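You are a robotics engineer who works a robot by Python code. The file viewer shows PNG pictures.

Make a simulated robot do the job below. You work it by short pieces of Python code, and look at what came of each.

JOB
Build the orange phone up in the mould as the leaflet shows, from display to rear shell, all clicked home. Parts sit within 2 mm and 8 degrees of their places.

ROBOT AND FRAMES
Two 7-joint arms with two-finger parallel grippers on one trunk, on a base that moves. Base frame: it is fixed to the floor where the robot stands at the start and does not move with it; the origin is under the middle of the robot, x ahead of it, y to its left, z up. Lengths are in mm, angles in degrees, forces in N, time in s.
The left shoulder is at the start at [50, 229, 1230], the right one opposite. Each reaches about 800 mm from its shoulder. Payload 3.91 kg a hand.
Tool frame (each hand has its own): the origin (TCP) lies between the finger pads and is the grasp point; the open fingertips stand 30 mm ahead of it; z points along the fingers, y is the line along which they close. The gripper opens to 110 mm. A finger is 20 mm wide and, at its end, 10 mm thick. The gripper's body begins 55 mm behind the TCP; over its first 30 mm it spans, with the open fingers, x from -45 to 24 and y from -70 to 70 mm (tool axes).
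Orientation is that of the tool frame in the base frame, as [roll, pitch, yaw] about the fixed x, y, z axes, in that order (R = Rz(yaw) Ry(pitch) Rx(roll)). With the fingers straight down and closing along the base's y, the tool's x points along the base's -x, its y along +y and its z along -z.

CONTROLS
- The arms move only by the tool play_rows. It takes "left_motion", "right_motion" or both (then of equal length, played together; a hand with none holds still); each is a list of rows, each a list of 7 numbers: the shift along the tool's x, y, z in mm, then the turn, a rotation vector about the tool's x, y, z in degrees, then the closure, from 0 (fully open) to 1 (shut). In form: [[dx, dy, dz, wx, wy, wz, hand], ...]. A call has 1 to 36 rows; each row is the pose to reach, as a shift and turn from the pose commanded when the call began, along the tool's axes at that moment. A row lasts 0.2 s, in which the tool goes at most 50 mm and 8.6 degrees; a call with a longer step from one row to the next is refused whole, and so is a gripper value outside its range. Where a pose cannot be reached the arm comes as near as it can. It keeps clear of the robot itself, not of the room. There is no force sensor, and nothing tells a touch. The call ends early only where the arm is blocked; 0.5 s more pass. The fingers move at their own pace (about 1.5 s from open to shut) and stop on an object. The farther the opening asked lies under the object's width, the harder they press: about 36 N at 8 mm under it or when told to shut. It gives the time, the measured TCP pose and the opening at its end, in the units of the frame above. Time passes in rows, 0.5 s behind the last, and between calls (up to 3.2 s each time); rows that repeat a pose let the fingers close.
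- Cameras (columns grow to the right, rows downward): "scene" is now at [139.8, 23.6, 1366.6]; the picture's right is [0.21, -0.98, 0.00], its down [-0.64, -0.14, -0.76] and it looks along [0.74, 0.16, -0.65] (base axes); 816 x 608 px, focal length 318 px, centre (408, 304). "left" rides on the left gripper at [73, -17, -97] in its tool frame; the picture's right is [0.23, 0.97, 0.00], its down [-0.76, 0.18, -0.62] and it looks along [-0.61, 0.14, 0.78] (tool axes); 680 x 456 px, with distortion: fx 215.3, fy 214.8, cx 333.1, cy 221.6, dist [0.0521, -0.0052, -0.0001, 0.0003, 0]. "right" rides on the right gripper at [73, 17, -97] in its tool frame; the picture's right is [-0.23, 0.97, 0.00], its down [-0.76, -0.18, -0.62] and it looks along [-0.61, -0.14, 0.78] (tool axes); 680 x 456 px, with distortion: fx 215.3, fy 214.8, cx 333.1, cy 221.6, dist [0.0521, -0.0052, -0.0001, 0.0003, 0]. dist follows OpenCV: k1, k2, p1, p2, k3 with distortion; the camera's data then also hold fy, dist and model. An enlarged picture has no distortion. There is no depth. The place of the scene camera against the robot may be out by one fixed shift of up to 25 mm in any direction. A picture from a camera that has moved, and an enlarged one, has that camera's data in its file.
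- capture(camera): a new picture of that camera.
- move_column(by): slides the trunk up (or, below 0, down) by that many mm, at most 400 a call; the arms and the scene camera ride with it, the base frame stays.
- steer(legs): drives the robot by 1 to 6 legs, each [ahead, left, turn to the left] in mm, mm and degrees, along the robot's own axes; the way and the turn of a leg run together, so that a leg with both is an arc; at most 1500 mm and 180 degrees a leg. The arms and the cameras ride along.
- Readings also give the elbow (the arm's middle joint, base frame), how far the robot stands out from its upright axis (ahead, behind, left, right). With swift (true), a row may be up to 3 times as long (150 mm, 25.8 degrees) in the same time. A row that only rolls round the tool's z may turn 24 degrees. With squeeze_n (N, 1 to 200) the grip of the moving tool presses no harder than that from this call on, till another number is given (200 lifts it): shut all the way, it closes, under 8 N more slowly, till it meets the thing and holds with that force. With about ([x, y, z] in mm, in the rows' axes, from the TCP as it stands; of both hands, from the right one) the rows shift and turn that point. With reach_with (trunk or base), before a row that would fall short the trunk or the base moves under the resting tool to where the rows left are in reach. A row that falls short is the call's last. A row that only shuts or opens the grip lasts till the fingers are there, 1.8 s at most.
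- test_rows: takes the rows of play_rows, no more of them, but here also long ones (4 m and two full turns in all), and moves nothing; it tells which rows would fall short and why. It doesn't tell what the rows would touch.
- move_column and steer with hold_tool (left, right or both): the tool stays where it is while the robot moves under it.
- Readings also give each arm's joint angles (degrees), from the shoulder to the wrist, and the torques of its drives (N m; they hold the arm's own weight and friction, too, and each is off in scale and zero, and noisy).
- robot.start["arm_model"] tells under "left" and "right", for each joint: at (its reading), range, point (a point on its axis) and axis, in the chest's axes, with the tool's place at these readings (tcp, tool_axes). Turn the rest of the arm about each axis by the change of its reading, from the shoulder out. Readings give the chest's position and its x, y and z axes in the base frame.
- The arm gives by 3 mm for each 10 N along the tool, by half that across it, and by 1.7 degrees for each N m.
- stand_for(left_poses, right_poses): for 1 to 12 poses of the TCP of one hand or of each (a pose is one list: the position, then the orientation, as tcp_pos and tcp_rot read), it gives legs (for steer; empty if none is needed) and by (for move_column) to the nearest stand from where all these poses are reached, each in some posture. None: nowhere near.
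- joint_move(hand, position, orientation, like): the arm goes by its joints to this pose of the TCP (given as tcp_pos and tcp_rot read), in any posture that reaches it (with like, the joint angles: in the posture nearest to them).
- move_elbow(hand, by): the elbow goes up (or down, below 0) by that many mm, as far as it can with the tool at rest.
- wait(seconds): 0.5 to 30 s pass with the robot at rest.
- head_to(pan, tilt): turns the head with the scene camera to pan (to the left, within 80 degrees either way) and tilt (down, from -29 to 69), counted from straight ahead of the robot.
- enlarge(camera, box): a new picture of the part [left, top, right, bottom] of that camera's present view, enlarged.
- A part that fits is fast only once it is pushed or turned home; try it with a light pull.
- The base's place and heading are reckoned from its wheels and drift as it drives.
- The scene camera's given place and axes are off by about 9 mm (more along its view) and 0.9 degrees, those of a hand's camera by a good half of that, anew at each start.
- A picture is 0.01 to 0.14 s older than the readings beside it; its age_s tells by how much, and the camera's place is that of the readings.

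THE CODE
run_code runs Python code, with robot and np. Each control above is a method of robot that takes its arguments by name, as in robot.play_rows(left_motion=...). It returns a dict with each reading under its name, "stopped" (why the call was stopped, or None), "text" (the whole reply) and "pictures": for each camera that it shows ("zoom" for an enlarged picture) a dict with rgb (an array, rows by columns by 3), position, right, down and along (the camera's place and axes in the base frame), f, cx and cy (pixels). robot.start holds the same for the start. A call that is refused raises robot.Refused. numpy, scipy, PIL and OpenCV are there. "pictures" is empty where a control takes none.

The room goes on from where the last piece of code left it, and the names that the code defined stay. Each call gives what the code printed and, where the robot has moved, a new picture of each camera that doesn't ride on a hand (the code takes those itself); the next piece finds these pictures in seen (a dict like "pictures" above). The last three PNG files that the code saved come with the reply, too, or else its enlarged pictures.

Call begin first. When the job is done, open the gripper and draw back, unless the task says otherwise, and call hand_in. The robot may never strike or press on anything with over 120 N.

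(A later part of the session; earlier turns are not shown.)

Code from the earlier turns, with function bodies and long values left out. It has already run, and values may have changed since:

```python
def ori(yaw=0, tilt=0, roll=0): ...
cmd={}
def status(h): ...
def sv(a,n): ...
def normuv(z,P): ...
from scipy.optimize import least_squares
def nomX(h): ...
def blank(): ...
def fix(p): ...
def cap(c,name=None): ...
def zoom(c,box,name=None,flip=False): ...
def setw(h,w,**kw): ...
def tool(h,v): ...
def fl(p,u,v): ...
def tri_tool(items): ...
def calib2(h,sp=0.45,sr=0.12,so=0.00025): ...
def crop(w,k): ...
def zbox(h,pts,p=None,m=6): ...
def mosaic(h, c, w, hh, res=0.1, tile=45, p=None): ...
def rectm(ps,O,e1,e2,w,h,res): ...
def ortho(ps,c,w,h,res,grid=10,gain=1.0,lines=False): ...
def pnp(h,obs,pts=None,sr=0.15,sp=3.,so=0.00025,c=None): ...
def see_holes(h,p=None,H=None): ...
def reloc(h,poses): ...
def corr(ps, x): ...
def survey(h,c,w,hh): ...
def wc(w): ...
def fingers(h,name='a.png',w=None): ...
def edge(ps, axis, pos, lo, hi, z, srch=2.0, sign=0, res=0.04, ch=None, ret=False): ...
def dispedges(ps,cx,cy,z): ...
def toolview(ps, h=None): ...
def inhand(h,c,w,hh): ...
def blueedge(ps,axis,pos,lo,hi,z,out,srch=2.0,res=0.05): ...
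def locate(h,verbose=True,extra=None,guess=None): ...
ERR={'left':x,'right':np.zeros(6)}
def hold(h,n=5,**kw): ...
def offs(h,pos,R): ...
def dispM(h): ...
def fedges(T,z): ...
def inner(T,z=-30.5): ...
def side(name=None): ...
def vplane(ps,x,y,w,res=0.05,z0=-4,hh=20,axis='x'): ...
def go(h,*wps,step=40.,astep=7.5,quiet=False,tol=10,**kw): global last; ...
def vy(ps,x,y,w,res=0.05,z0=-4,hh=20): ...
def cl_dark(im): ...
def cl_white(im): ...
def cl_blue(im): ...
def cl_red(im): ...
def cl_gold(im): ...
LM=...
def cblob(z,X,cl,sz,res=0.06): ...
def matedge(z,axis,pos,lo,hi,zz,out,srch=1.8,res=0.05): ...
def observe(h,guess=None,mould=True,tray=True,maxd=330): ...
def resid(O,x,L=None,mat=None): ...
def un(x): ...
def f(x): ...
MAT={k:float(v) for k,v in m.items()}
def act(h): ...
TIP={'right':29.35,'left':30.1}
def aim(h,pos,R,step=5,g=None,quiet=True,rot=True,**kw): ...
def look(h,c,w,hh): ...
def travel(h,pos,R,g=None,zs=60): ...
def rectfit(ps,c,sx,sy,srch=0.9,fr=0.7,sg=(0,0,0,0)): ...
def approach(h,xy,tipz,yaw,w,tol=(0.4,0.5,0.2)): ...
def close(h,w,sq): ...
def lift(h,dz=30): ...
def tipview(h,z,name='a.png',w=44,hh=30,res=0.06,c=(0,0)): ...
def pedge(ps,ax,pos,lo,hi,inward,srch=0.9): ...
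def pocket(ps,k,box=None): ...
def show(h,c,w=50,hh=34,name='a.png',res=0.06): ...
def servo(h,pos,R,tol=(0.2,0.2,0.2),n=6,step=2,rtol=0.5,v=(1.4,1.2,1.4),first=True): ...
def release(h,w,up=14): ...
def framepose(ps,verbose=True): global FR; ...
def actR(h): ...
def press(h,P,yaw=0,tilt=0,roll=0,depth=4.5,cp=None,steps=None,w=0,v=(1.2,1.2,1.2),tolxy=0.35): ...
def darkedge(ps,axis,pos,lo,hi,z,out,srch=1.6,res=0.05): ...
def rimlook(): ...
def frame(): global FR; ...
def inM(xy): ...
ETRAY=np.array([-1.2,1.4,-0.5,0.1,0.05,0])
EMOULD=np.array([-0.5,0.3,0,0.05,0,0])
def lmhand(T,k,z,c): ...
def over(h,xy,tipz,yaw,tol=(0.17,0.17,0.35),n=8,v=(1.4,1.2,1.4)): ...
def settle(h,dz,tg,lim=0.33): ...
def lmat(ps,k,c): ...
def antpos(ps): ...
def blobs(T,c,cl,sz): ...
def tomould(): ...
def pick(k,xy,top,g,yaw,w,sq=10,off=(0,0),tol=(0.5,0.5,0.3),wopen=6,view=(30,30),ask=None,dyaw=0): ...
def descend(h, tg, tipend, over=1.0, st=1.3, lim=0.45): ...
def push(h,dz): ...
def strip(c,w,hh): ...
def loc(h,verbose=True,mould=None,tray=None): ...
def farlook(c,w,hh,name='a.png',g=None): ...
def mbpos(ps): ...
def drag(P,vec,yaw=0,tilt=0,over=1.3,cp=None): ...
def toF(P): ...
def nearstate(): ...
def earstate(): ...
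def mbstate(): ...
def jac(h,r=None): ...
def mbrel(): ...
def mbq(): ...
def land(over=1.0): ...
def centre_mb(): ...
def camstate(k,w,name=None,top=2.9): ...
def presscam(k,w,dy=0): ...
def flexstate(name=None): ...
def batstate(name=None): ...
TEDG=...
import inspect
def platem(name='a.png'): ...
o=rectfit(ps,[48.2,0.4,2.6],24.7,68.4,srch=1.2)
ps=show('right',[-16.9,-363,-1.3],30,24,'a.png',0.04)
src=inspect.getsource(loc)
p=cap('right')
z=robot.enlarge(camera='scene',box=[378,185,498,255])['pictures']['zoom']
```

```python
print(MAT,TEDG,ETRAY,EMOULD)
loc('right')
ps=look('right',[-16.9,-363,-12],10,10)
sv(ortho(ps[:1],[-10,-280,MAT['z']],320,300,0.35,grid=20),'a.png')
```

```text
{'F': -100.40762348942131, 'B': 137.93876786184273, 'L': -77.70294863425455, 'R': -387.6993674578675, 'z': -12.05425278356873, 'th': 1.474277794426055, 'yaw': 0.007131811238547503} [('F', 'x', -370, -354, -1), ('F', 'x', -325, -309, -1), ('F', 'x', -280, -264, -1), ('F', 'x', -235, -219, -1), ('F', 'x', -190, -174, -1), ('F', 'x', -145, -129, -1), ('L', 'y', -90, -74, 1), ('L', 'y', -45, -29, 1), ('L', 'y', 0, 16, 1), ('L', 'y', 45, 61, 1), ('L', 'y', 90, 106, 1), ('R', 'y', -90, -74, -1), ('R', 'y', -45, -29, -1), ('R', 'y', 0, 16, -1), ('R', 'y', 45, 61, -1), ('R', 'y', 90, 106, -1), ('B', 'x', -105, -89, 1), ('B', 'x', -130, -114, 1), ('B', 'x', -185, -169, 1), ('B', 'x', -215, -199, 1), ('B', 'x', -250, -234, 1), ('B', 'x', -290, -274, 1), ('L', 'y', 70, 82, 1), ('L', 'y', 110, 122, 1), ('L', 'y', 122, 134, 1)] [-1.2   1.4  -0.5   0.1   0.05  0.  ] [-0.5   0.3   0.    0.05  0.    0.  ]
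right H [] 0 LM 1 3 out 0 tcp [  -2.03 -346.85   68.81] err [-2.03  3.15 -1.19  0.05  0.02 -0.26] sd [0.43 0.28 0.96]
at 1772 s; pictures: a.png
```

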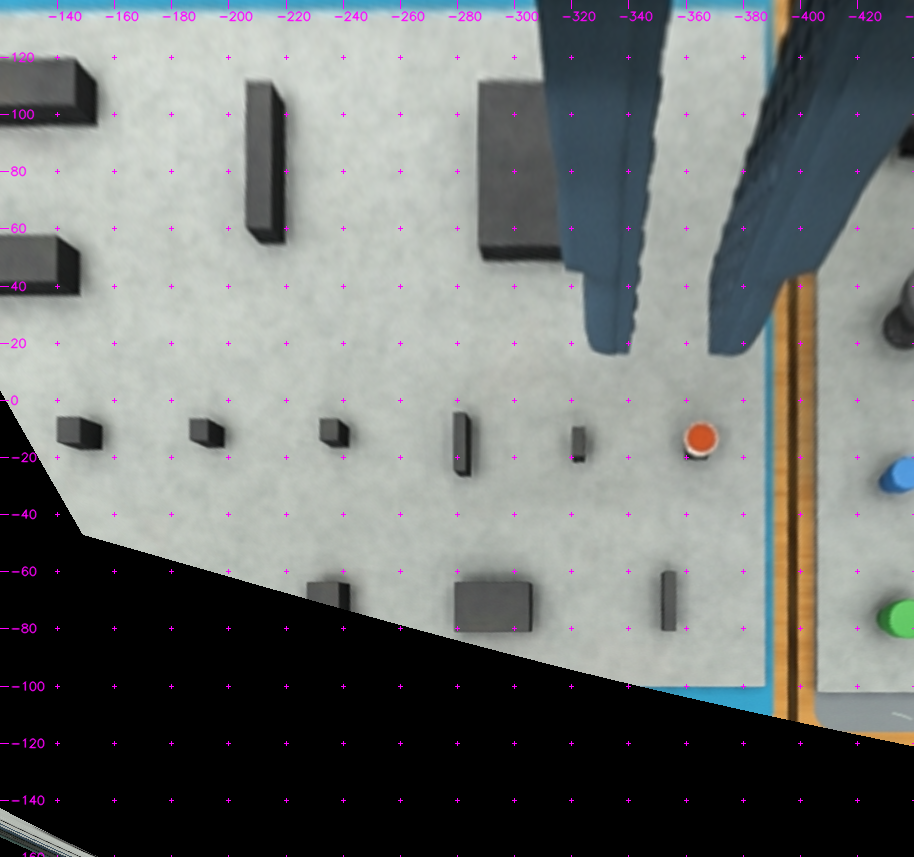

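```python
TEDG+= [('B','x',-330,-314,1),('B','x',-358,-342,1),('B','x',-383,-368,1),('F','x',-385,-373,-1),('F','x',-348,-332,-1),('R','y',-68,-52,-1),('R','y',22,38,-1),('R','y',68,84,-1),('R','y',115,131,-1)]
travel('right',np.array([-16.9,-363,45])-ERR['right'][:3],ori(-90),wc(17),zs=70); hold('right',4); loc('right'); loc('right'); loc('right')
ps=show('right',[-16.9,-363,-1.3],30,24,'a.png',0.04)
print(blobs(ps,[-16.89,-362.97,-1.32],cl_red,(9.5,9.5)))
sv(cap('right')['rgb'],'b.png')
```

```text
right H [] 0 LM 1 14 out 0 tcp [ -16.14 -363.1    45.66] err [-1.27  3.05 -0.54  0.04 -0.03  0.03] sd [0.12 0.18 0.13]
right H [] 0 LM 1 15 out 0 tcp [ -16.13 -363.12   45.68] err [-1.26  3.03 -0.51  0.05 -0.04  0.04] sd [0.12 0.16 0.12]
right H [] 0 LM 1 15 out 0 tcp [ -16.15 -363.12   45.68] err [-1.28  3.03 -0.52  0.04 -0.04  0.05] sd [0.12 0.16 0.12]
(array([ -16.89, -362.98,   -1.32]), (9.299999999999999, 9.24))
at 1776 s; pictures: scene, a.png, b.png
```

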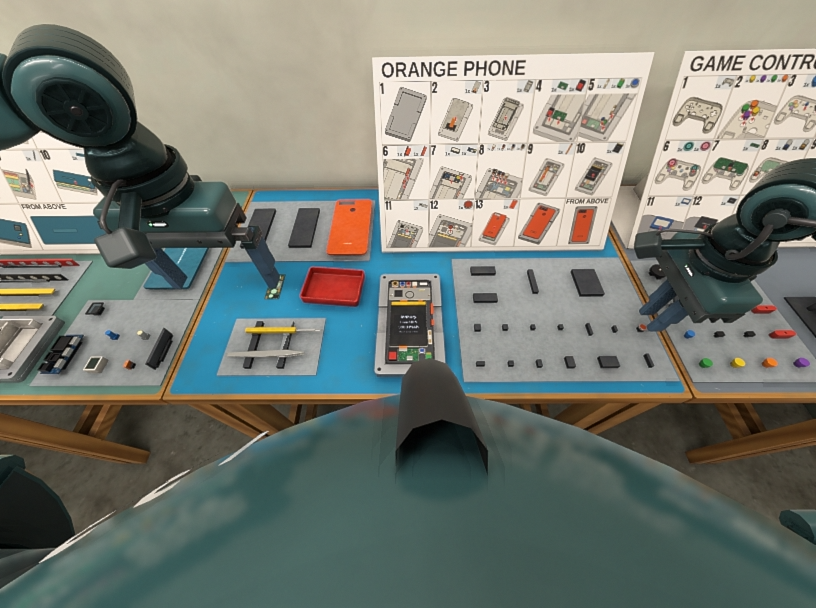

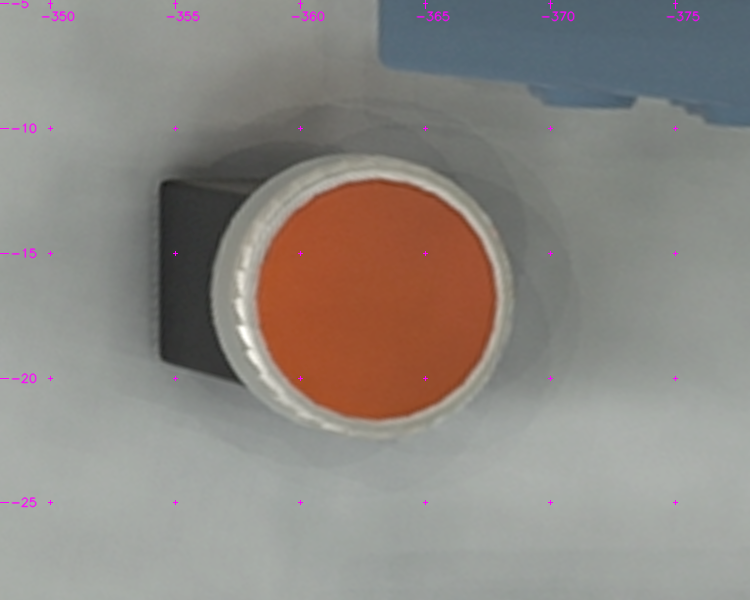

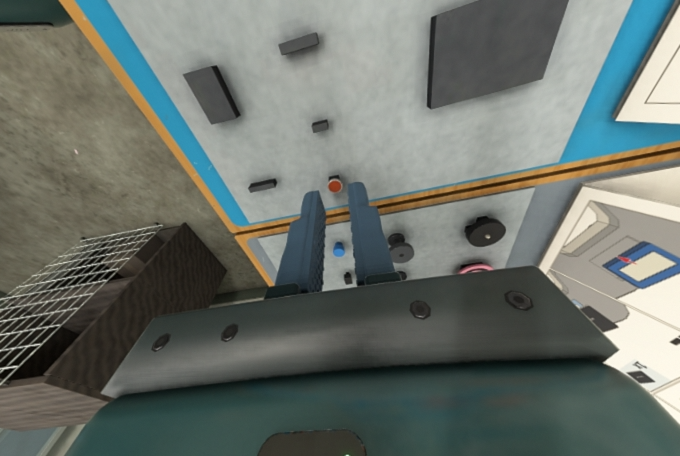

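```python
ETRAY0=ETRAY.copy(); ETRAY=ERR['right'].copy()
T,zt,ex=pick('fp',(-16.89,-362.97),-1.32,1.5,-90,11.1,sq=10,tol=(0.4,0.5,0.2),view=(30,30))
ETRAY=ETRAY0
print(blobs(T,[ex[0],ex[1],zt],cl_red,(9.5,9.5)))
```

```text
servo [ 0.3   0.65 -0.72  0.  ] [-0.07 -0.29  0.36  0.  ] [0.3  0.23 0.31 0.02] [0.25 0.22 0.3  0.02] [ 0.05 -0.3  -0.05  0.01] err [-1.28  2.97  0.31]
right H [] 0 LM 0 13 out 0 tcp [ -16.85 -363.27   26.48] err [-1.29  2.97  0.31  0.05 -0.02  0.05] sd [0.37 0.19 0.19]
width 10.3 10.3 top in hand -27.8 g 1.55 expected [-0.3  -0.05]
None
at 1791 s; pictures: scene, a.png
```

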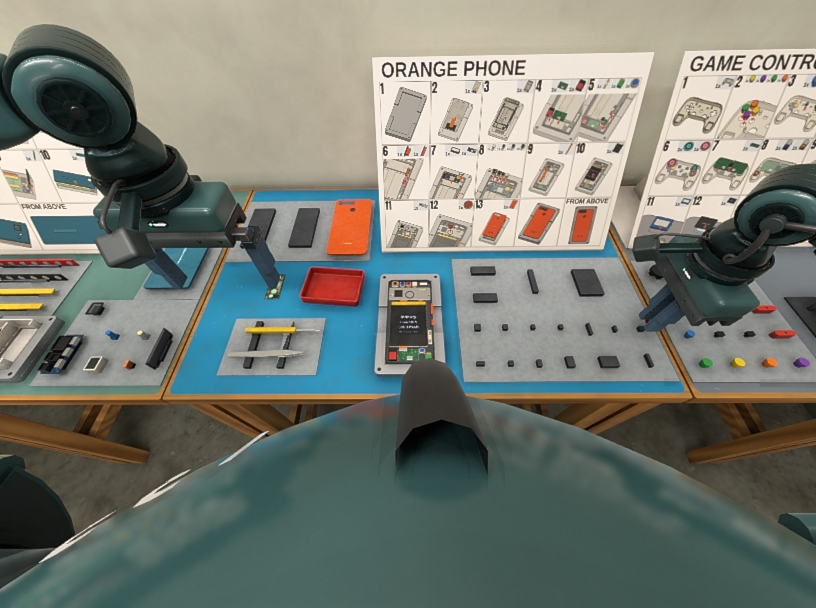

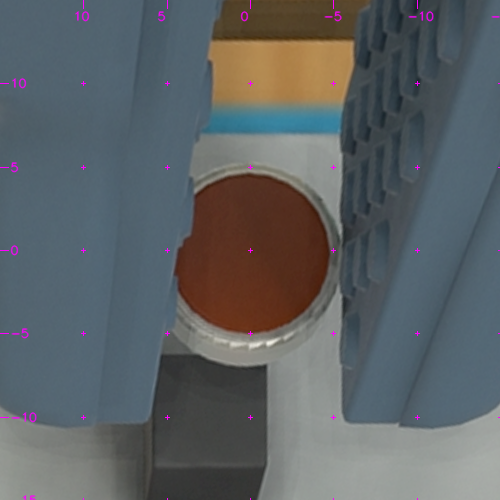

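```python
def circ(ps,c,r,srch=0.8,sign=0,ch=None,angs=np.arange(0,360,10),res=0.04):
    from scipy.ndimage import gaussian_filter1d as gf
    pts=[]
    for a in np.radians(angs):
        e1=np.array([np.cos(a),np.sin(a),0]); e2=np.array([-np.sin(a),np.cos(a),0])
        im=rectm(ps,np.array(c,float)+r*e1,e1,e2,2*srch,0.6,res).astype(float); pr=im.mean(0); g=gf(pr,2.0,axis=0,order=1,mode='nearest')
        s_=np.linalg.norm(g,axis=1) if sign==0 else sign*(g.mean(1) if ch is None else g@np.array(ch,float))
        i=int(np.argmax(s_[2:-2]))+2; pts.append(np.array(c[:2])+e1[:2]*(r+(i-im.shape[1]/2)*res))
    pts=np.array(pts); s=least_squares(lambda x:(np.linalg.norm(pts-x[:2],axis=1)-x[2])/0.05,[c[0],c[1],r],loss='cauchy')
    print('circle',s.x,'inliers',int((abs(s.fun)<2.5).sum()),'/',len(pts)); return s.x
cin=circ(T,[-0.15,0,zt],4.75,0.5,sign=1,ch=[-1,0,1],angs=np.r_[130:411:8])
lift('right',20)
tomould()
ring=inM((45.72,0.44))
ps=farlook([46,0,3.5],30,24,'a.png'); 
co=circ(ps,[ring[0],ring[1],3.5],7.45,0.6,sign=1); print(ring,toF(co[:2]))
```

```text
circle [-0.21  0.07  4.78] inliers 35 / 36
frame [-0.44 -0.03 -0.  ] nx 1 ny 6 res 0.02
right H [2, 3] 9 LM 0 9 out 0 tcp [104.46 -17.01  58.63] err [-0.54 -0.01  0.63 -0.23  0.1  -0.11] sd [0.15 0.13 0.1 ]
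circle [45.27  0.43  7.43] inliers 36 / 36
[45.28  0.41] [45.71  0.46]
at 1801 s; pictures: scene, a.png
```

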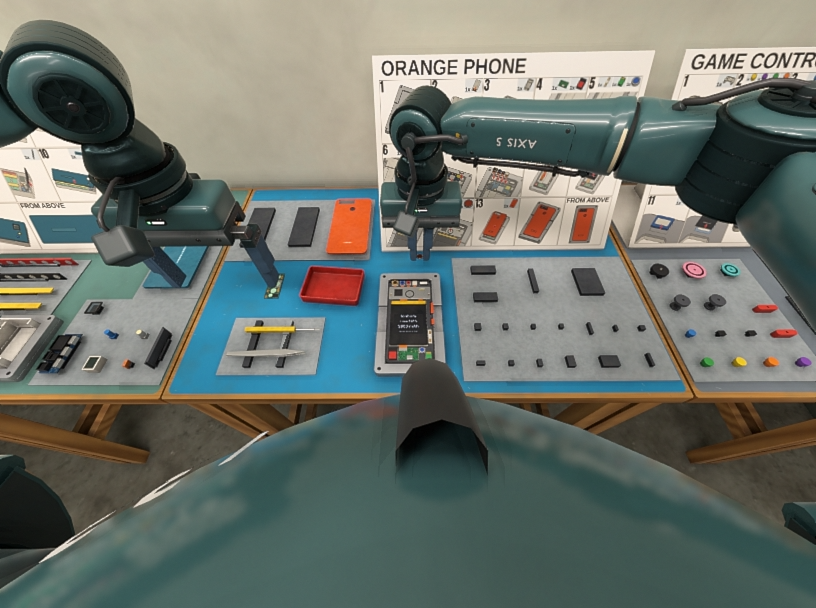

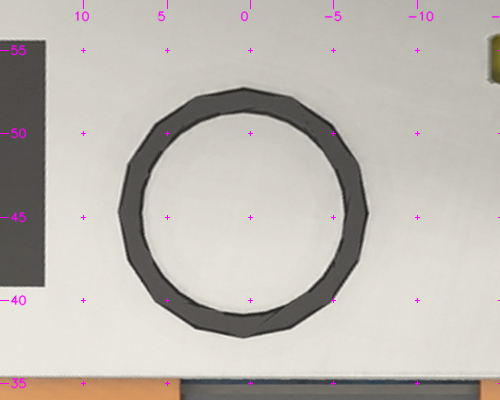

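```python
tg=np.array([45.27-0.07,0.43-0.21])
travel('right',[50,-5,62],ori(-45),zs=62)
ERR['right']=np.array([-0.8,0.9,0.5,0,0,0.])
d=over('right',tg,5.6,-90)
ok=settle('right',0.8,tg)
ps=show('right',[45.3,0.4,3.5],30,24,'a.png',0.04)
```

```text
servo [-0.42  0.15  0.59  0.12] [ 0.66  0.06 -0.42  0.1 ] [ 0.13 -0.24  0.3   0.12] [ 0.13 -0.3  -0.72  0.12] [-0.34  0.31 -0.04  0.12] [0.12 0.17 0.3  0.12] err [-0.4   0.67  0.17]
settled off [0.17 0.04] tip z 4.786367812983727 err [-0.35  0.53 -0.15]
at 1817 s; pictures: scene, a.png
```

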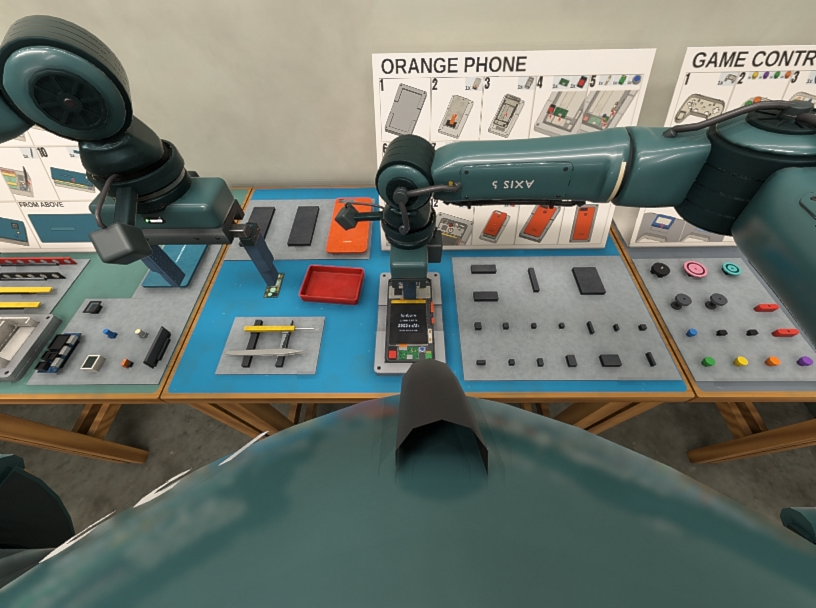

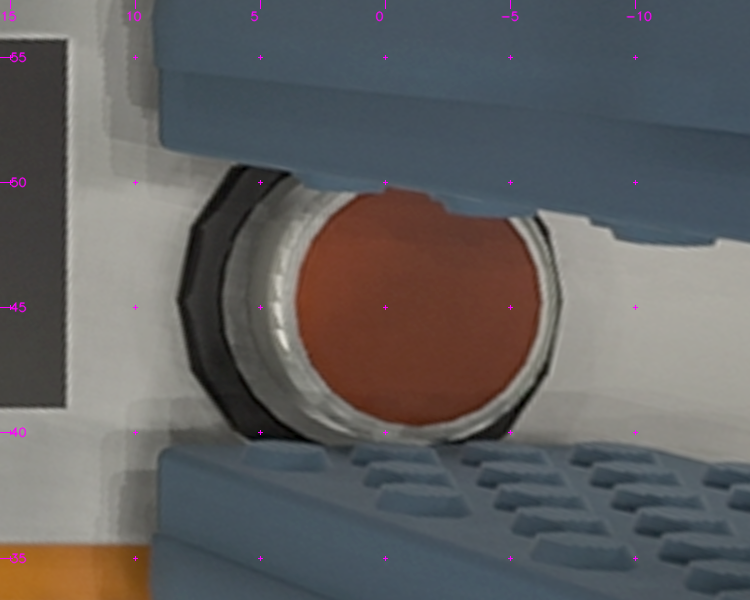

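```python
descend('right',tg,3.5,over=0.5,st=0.9)
ps=show('right',[45.3,0.4,3.5],30,24,'a.png',0.04)
```

```text
off [0.11 0.07] tip 3.87 lag -0.01
  off [0.09 0.12] tip 3.8 lag 0.8
at 1818 s; pictures: scene, a.png
```

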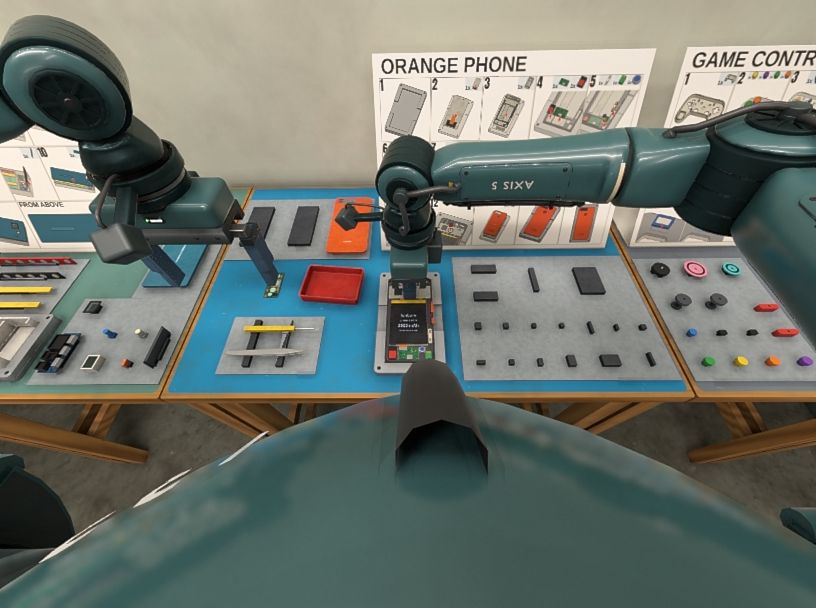

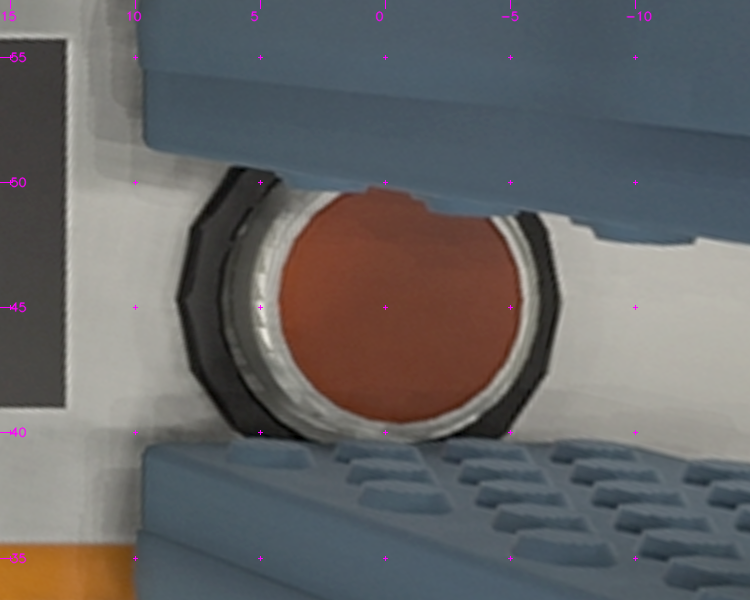

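```python
release('right',15)
tomould()
ps=farlook([46,0,4.7],30,24,'a.png',g=1.0); 
ring=inM((45.71,0.45))
co=circ(ps,[ring[0],ring[1],3.5],7.45,0.6,sign=1); cd=circ(ps,[ring[0],ring[1],4.9],4.75,0.6,sign=1,ch=[-1,0,1]); print(toF(co[:2]),toF(cd[:2]))
```

```text
opened 15.1
frame [-0.45 -0.   -0.  ] nx 2 ny 6 res 0.01
right H [2, 3] 9 LM 0 9 out 0 tcp [103.93 -17.06  58.03] err [-1.07 -0.06  0.03 -0.07  0.14 -0.35] sd [0.15 0.12 0.11]
circle [45.25  0.44  7.44] inliers 36 / 36
circle [45.56  0.66  4.81] inliers 36 / 36
[45.7   0.45] [46.    0.66]
at 1828 s; pictures: scene, a.png
```

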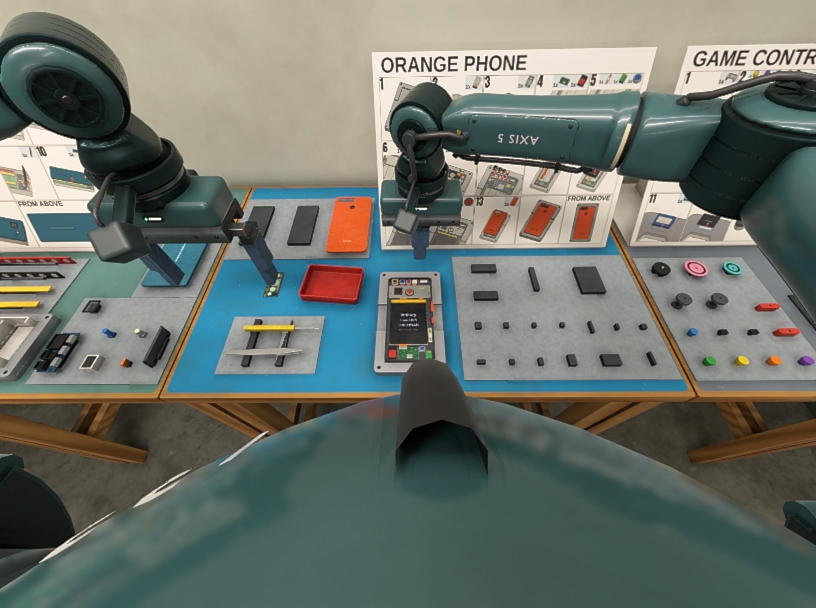

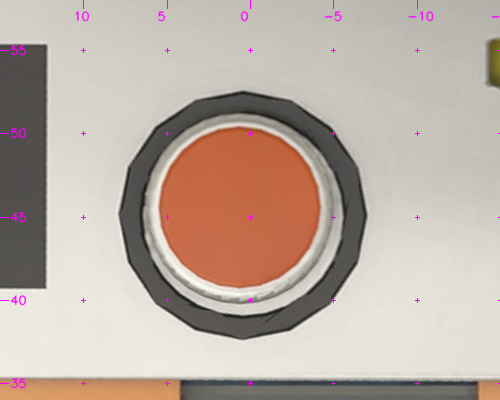

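```python
press('right',[45.3,-3.5,4.9],steps=[0.8,3,6],tolxy=0.6)
frame()
ps=farlook([46,0,4.7],30,24,'a.png',g=1.0); 
ring=inM((45.71,0.45))
co=circ(ps,[ring[0],ring[1],3.5],7.45,0.6,sign=1); cd=circ(ps,[ring[0],ring[1],4.9],4.75,0.6,sign=1,ch=[-1,0,1]); print(toF(co[:2]),toF(cd[:2]))
```

```text
servo [0.76 0.26 0.78 0.16] [-0.15  0.21 -0.19  0.12] err [0.31 0.4  0.02]
  over 0.8 contact [44.59 -3.37  5.05] tq [12.56, -0.4, 6.11]
  over 3 contact [44.46 -3.33  4.88] tq [11.0, -0.97, 4.83]
  over 6 contact [44.5  -3.37  4.72] tq [9.19, -0.69, 2.99]
frame [-0.33  0.01 -0.01] nx 2 ny 6 res 0.02
right H [2, 3] 9 LM 0 9 out 0 tcp [103.88 -16.99  58.18] err [-1.12  0.01  0.18 -0.06  0.11  0.14] sd [0.15 0.12 0.1 ]
circle [45.33  0.45  7.43] inliers 36 / 36
circle [45.69  0.71  4.8 ] inliers 36 / 36
[45.67  0.45] [46.03  0.71]
at 1844 s; pictures: scene, a.png
```

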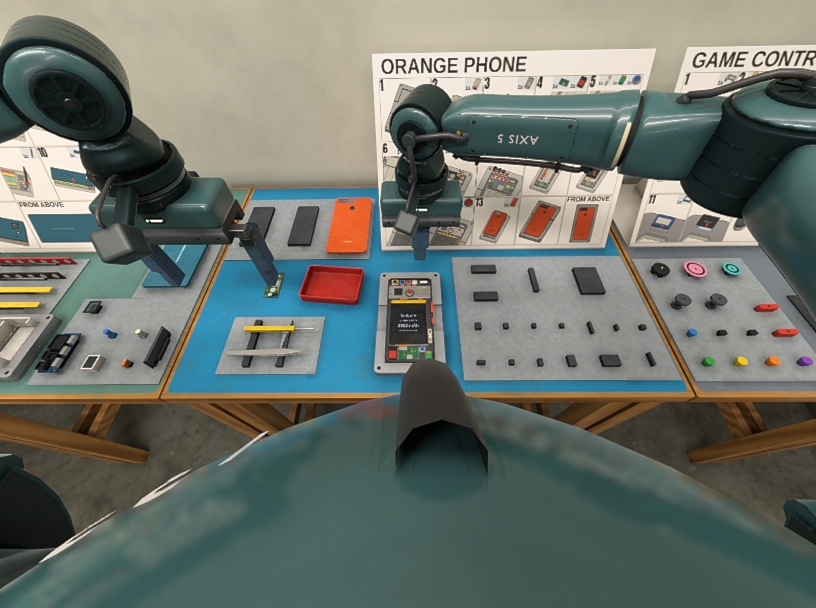

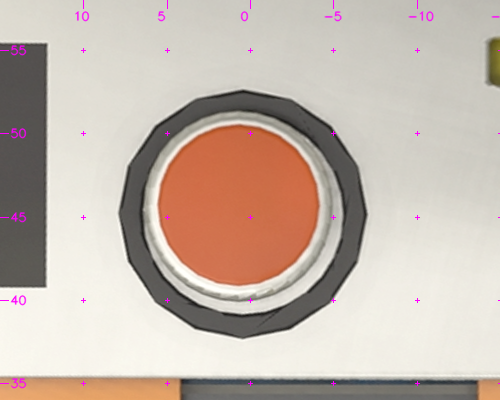

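```python
def fpm(name='a.png'):
    frame(); ps=farlook([46,0,4.7],30,24,name,g=1.0); ring=inM((45.71,0.45))
    co=circ(ps,[ring[0],ring[1],3.5],7.45,0.6,sign=1); cd=circ(ps,[ring[0],ring[1],4.9],4.75,0.7,sign=1,ch=[-1,0,1]); print('disc - ring',cd[:2]-co[:2]); return cd[:2]-co[:2]
drag([45.6,0.6,4.9],(-1.2,-0.8),over=0.7)
fpm()
```

```text
servo [ 0.02  0.87 -0.54 -0.4 ] [ 0.14 -0.08  0.24 -0.42] err [-0.21  0.56  0.37]
 touch [45.66  0.41  5.04]
 dragged [44.95 -0.06  5.03]
frame [-0.41 -0.05 -0.03] nx 2 ny 6 res 0.02
right H [2, 3] 9 LM 0 9 out 0 tcp [103.86 -17.13  58.39] err [-1.14 -0.13  0.39 -0.07  0.12 -0.37] sd [0.15 0.12 0.1 ]
circle [45.26  0.38  7.44] inliers 36 / 36
circle [44.73  0.14  4.8 ] inliers 36 / 36
disc - ring [-0.53 -0.24]
at 1859 s; pictures: scene, a.png
```

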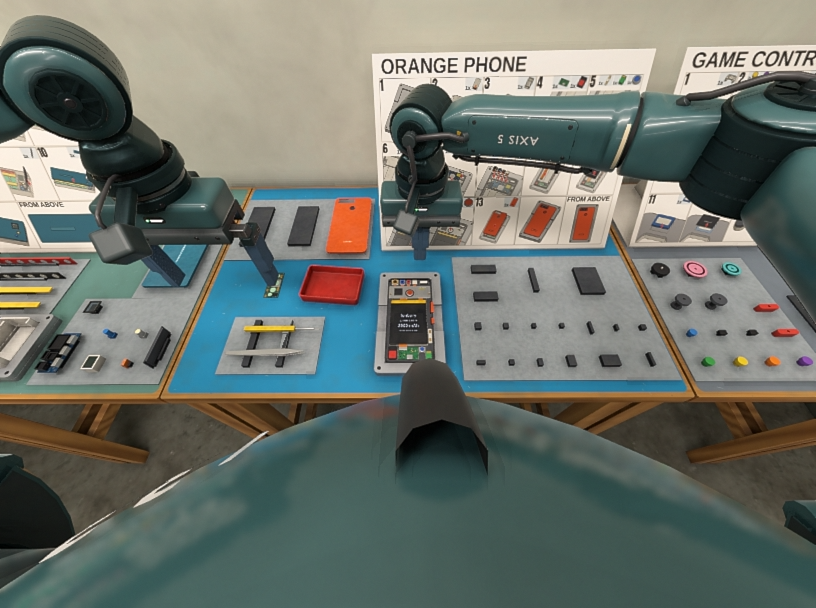

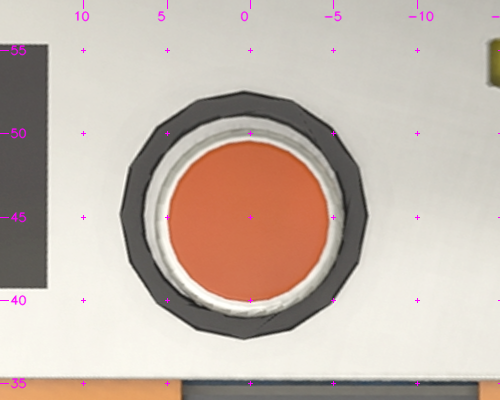

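```python
drag([44.9,0.2,4.9],(0.7,0.35),over=0.7)
d=fpm()
```

```text
servo [-0.3   0.27  0.04  0.09] err [0.05 0.46 0.26]
 touch [44.53  0.37  5.03]
 dragged [44.54  0.4   5.02]
frame [-0.43 -0.02 -0.01] nx 2 ny 6 res 0.02
right H [2, 3] 8 LM 0 9 out 0 tcp [103.81 -16.84  57.87] err [-1.19  0.16 -0.13 -0.09  0.11  0.13] sd [0.15 0.12 0.1 ]
circle [45.26  0.44  7.43] inliers 36 / 36
circle [44.78  0.13  4.8 ] inliers 36 / 36
disc - ring [-0.48 -0.31]
at 1871 s; pictures: scene, a.png
```

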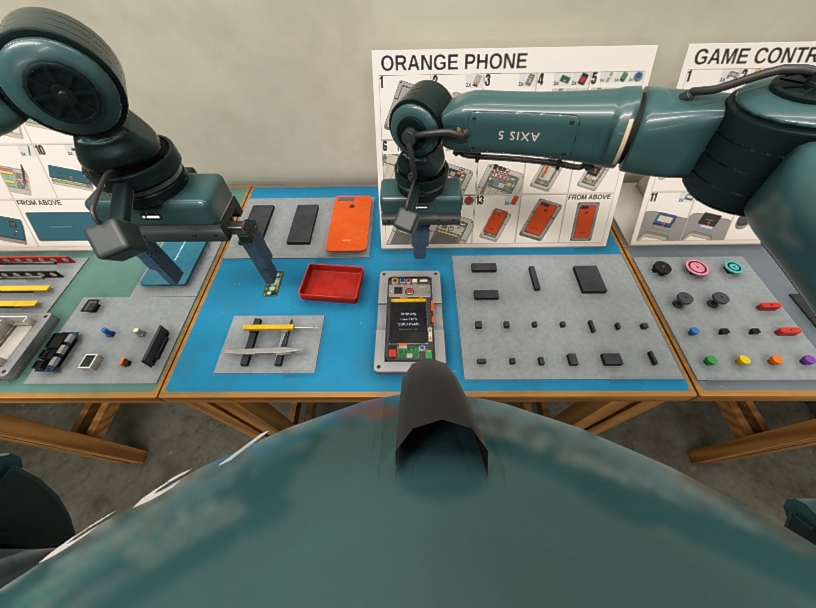

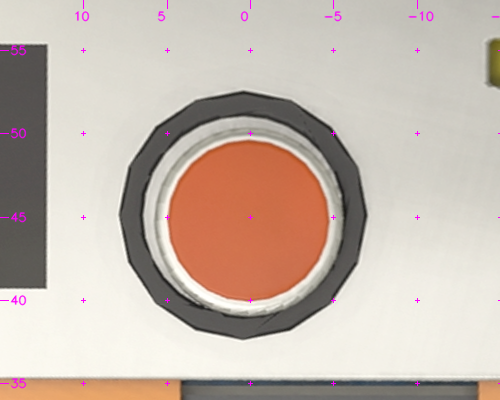

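```python
def dragfb(P,vec,over=0.7,yaw=0,tol=0.13,n=12):
    h='right'; R=ori(yaw); P=np.array(P,float); T_=P+[0,0,TIP[h]]; vec=np.array(vec,float)
    travel(h,T_+[0,0,12]-ERR[h][:3],R,1.0,zs=T_[2]+20); hold(h,4); loc(h,verbose=False)
    servo(h,T_+[0,0,2.5],R,tol=(0.5,0.5,0.5),step=3,n=3,v=(-1.4*np.sign(vec[0]),-1.2*np.sign(vec[1]),1.4)); c0=cmd[h][0].copy(); e0=ERR[h].copy()
    go(h,(c0-[0,0,2.5+over],None,None,0.8),(None,),quiet=True); loc(h,verbose=False); a0=act(h).copy(); print(' touch',a0-[0,0,TIP[h]])
    for i in range(n):
        r=vec-(act(h)-a0)[:2]
        if np.all(r*np.sign(vec)<tol): break
        st=np.where(r*np.sign(vec)>=tol,np.sign(vec)*0.2,0)
        go(h,(cmd[h][0]+np.r_[st,0],None,None,0.5),(None,),quiet=True); loc(h,verbose=False); print('  ',(act(h)-a0).round(2),end='')
    print(); c2=cmd[h][0].copy()
    go(h,(c2+[0,0,4],None,None,1.3),(c2+[0,0,15],None,None,5),quiet=True); ERR[h]=e0
dragfb([44.9,0.2,4.9],(0.42,0.28))
d=fpm()
```

```text
servo [ 0.15  0.15 -0.57 -0.39] [ 0.28 -0.12  0.79 -0.43] [-0.46  0.07 -0.26 -0.43] err [-0.12  0.06  0.56]
 touch [44.44  0.29  4.99]
   [ 0.04  0.03 -0.02]   [ 0.05  0.03 -0.02]   [ 0.74  0.71 -0.07]
frame [-0.36 -0.   -0.  ] nx 2 ny 6 res 0.02
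right H [2, 3] 9 LM 0 9 out 0 tcp [103.76 -16.61  58.3 ] err [-1.24  0.39  0.3  -0.08  0.12 -0.38] sd [0.15 0.12 0.11]
circle [45.31  0.45  7.44] inliers 36 / 36
circle [45.45  0.81  4.8 ] inliers 36 / 36
disc - ring [0.15 0.35]
at 1888 s; pictures: scene, a.png
```

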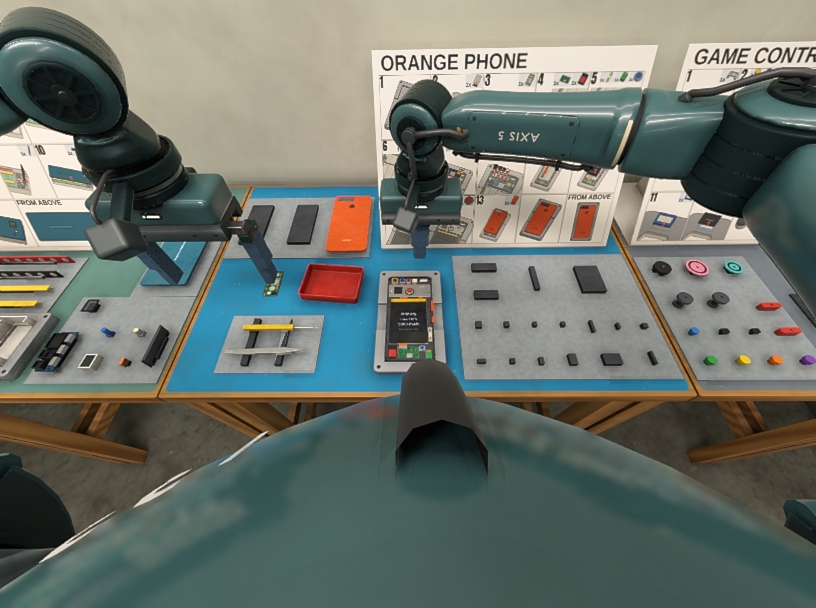

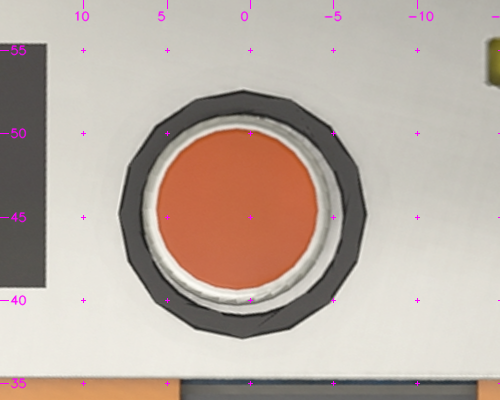

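```python
press('right',[45.8,0.7,4.9],steps=[0.8,3,6,10],tolxy=0.5)
d=fpm()
```

```text
servo [-0.05  0.23 -0.24  0.07] err [-0.23 -0.35 -0.01]
  over 0.8 contact [45.67  1.58  5.04] tq [12.24, -0.66, 6.22]
  over 3 contact [45.67  1.6   4.86] tq [10.98, -1.13, 4.94]
  over 6 contact [45.65  1.55  4.76] tq [8.88, -1.42, 3.45]
  over 10 contact [45.69  1.56  4.7 ] tq [5.9, -1.0, 0.78]
frame [-0.35  0.    0.  ] nx 2 ny 6 res 0.01
right H [2, 3] 9 LM 0 9 out 0 tcp [103.71 -16.58  57.53] err [-1.29  0.42 -0.47 -0.08  0.13  0.11] sd [0.15 0.12 0.1 ]
circle [45.32  0.45  7.44] inliers 36 / 36
circle [45.5   0.62  4.81] inliers 36 / 36
disc - ring [0.18 0.17]
at 1904 s; pictures: scene, a.png
```

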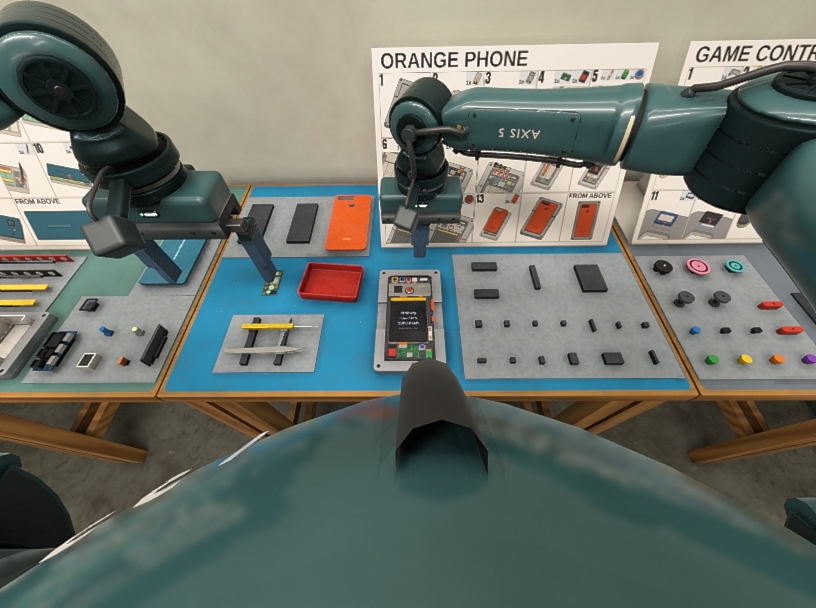

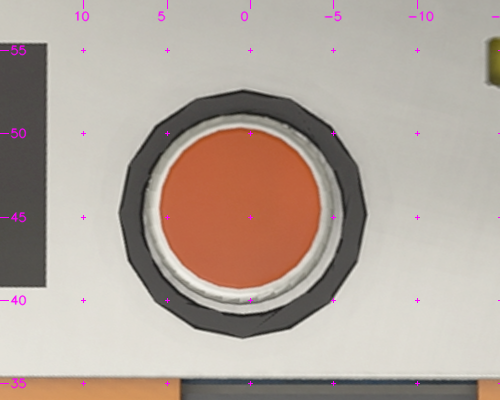

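```python
travel('right',[105,-17,80],ori(0),1.0,zs=80); hold('right',3); loc('right'); psA=look('right',[42,0,2],90,84)
travel('right',[25,-17,80],ori(0),1.0,zs=80); hold('right',3); loc('right'); psB=look('right',[-42,0,2],90,84)
A=ortho(psA,[42,0,2],90,84,0.11,grid=10,gain=1.3); B=ortho(psB,[-42,0,2],90,84,0.11,grid=10,gain=1.3)
sv(np.vstack([A,B]),'a.png')
```

```text
right H [2, 3] 9 LM 0 8 out 0 tcp [103.88 -16.58  79.66] err [-1.12  0.42 -0.34 -0.07  0.1   0.12] sd [0.21 0.18 0.12]
right H [3] 9 LM 0 7 out 0 tcp [ 24.68 -16.15  78.8 ] err [-0.32  0.85 -1.2  -0.1   0.04  0.15] sd [0.28 0.24 0.09]
at 1908 s; pictures: scene, a.png
```

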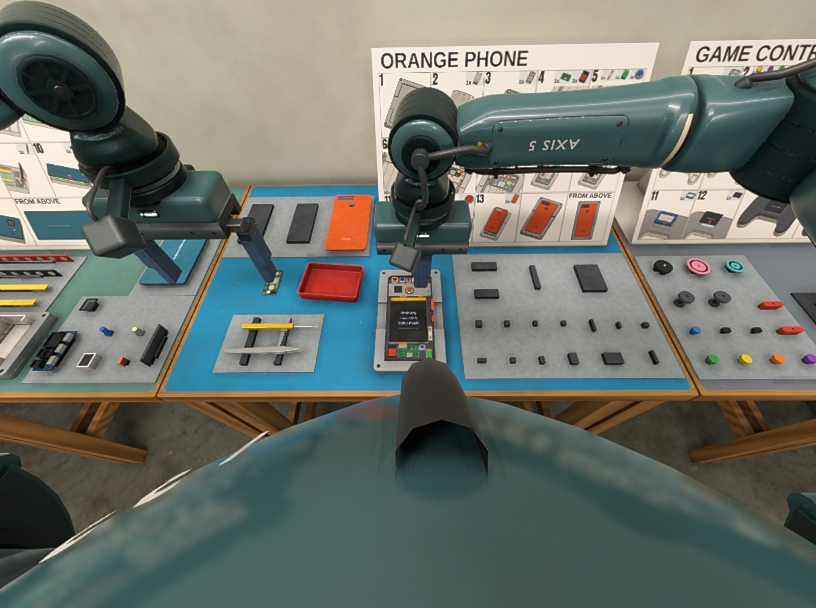

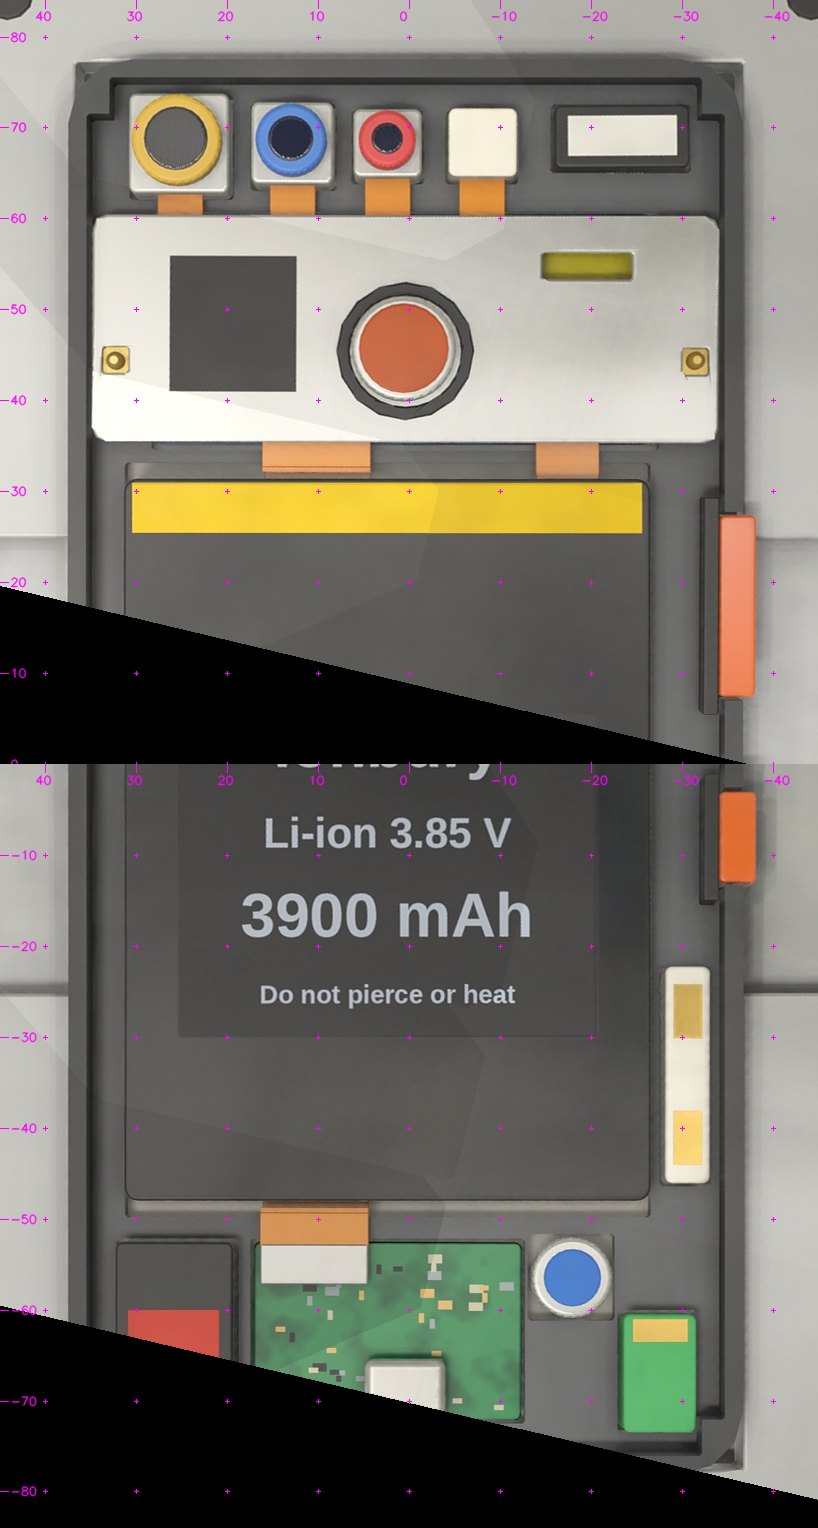

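```python
travel('right',[-10,-220,120],ori(0),1.0,zs=120)
status('left')
travel('left',[150,150,120],ori(0),wc(82),zs=150); hold('left',3)
x=locate('left'); print(x)
p=cap('left'); sv(p['rgb'],'b.png')
ps=corr(mosaic('left',[222,122,1],100,180),x)
sv(ortho(ps,[200,120,1],200,240,0.25,grid=20),'a.png')
```

```text
left cmd [-20. 230. 150.] meas-cmd [ 2.56  2.42 -1.4 ] rot [-0.1   0.2  -0.22] w 110.0 t 1910.4
left holes [3] edges 1 err [ 0.68 -1.94 -0.39 -0.01 -0.01 -0.2 ] sd [0.74 0.99 2.62 0.2  0.2  0.35] cost 0.7 -> tcp [150.68 148.06 119.61]
[ 0.68 -1.94 -0.39 -0.01 -0.01 -0.2 ]
at 1914 s; pictures: scene, b.png, a.png
```

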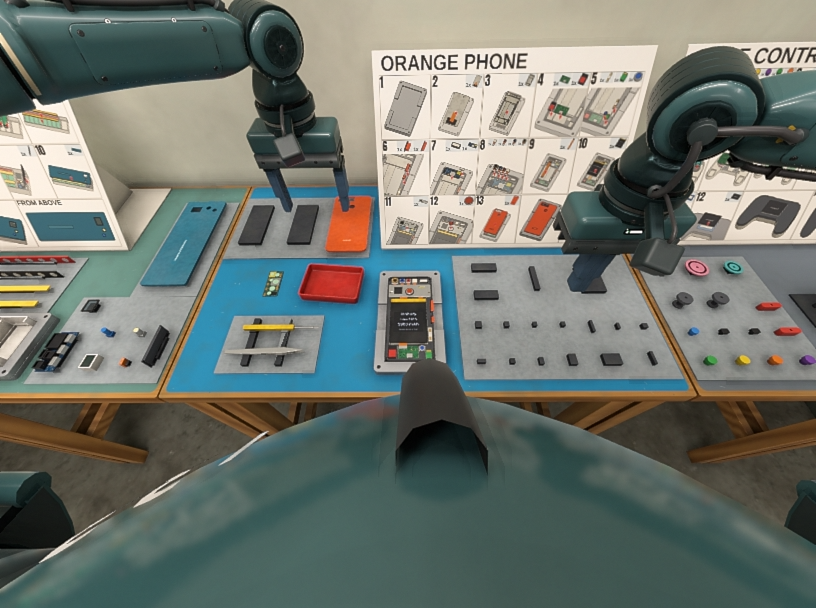

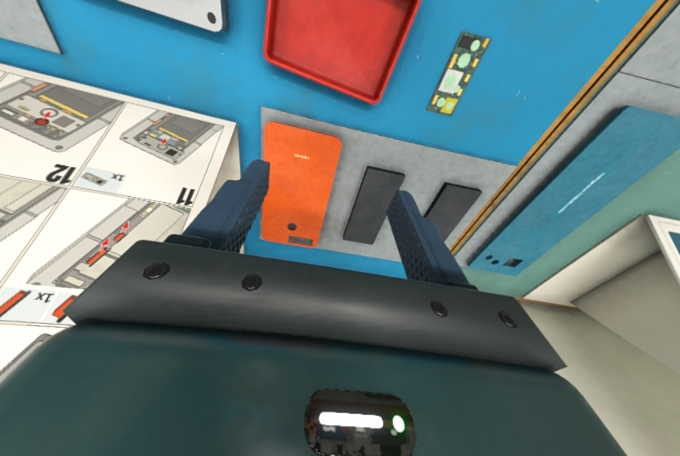

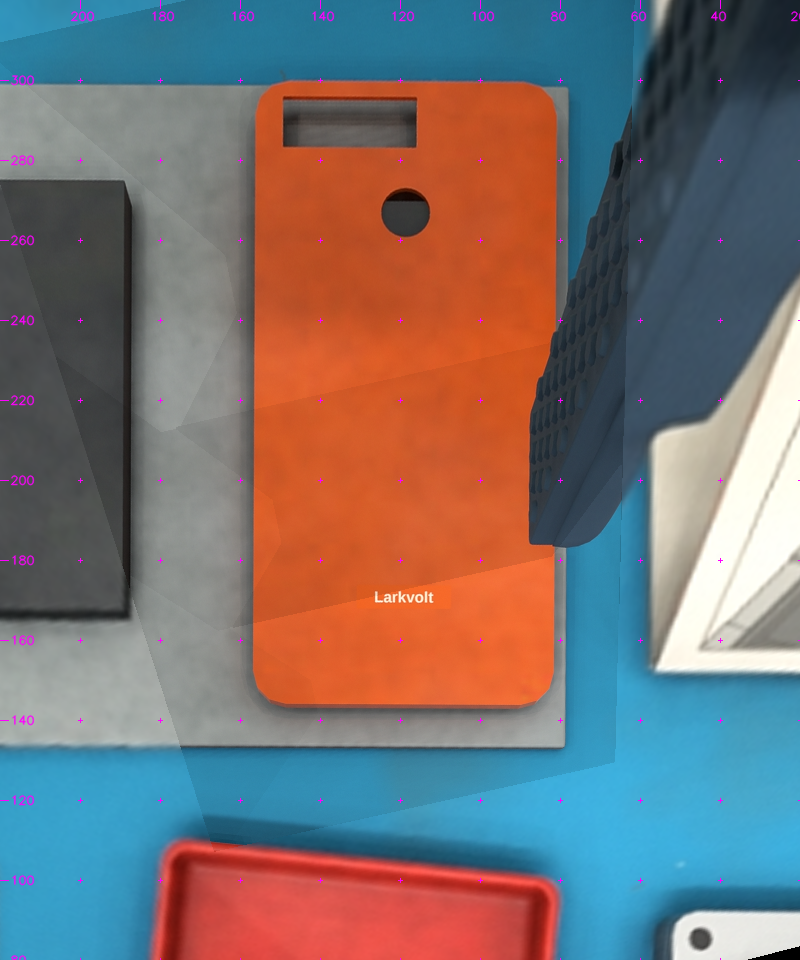

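```python
pA=corr([cap('left')],x)[0]
travel('left',[70,70,120],ori(0),wc(110),zs=120); hold('left',3)
xB=locate('left'); pB=corr([cap('left')],xB)[0]
sv(pB['rgb'],'b.png')
psB=corr(mosaic('left',[222,90,1],150,180),xB)
sv(ortho(psB,[200,90,-13.5],200,240,0.25,grid=20),'a.png')
print(pA['position'],pB['position'])
```

```text
left holes [2, 3] edges 9 err [ 0.56 -0.09 -0.13 -0.03  0.05  0.12] sd [0.45 0.32 0.38 0.16 0.16 0.07] cost 5.4 -> tcp [ 70.56  69.91 119.87]
[ 79.6  132.91 216.03] [ -0.32  54.39 216.37]
at 1916 s; pictures: scene, b.png, a.png
```

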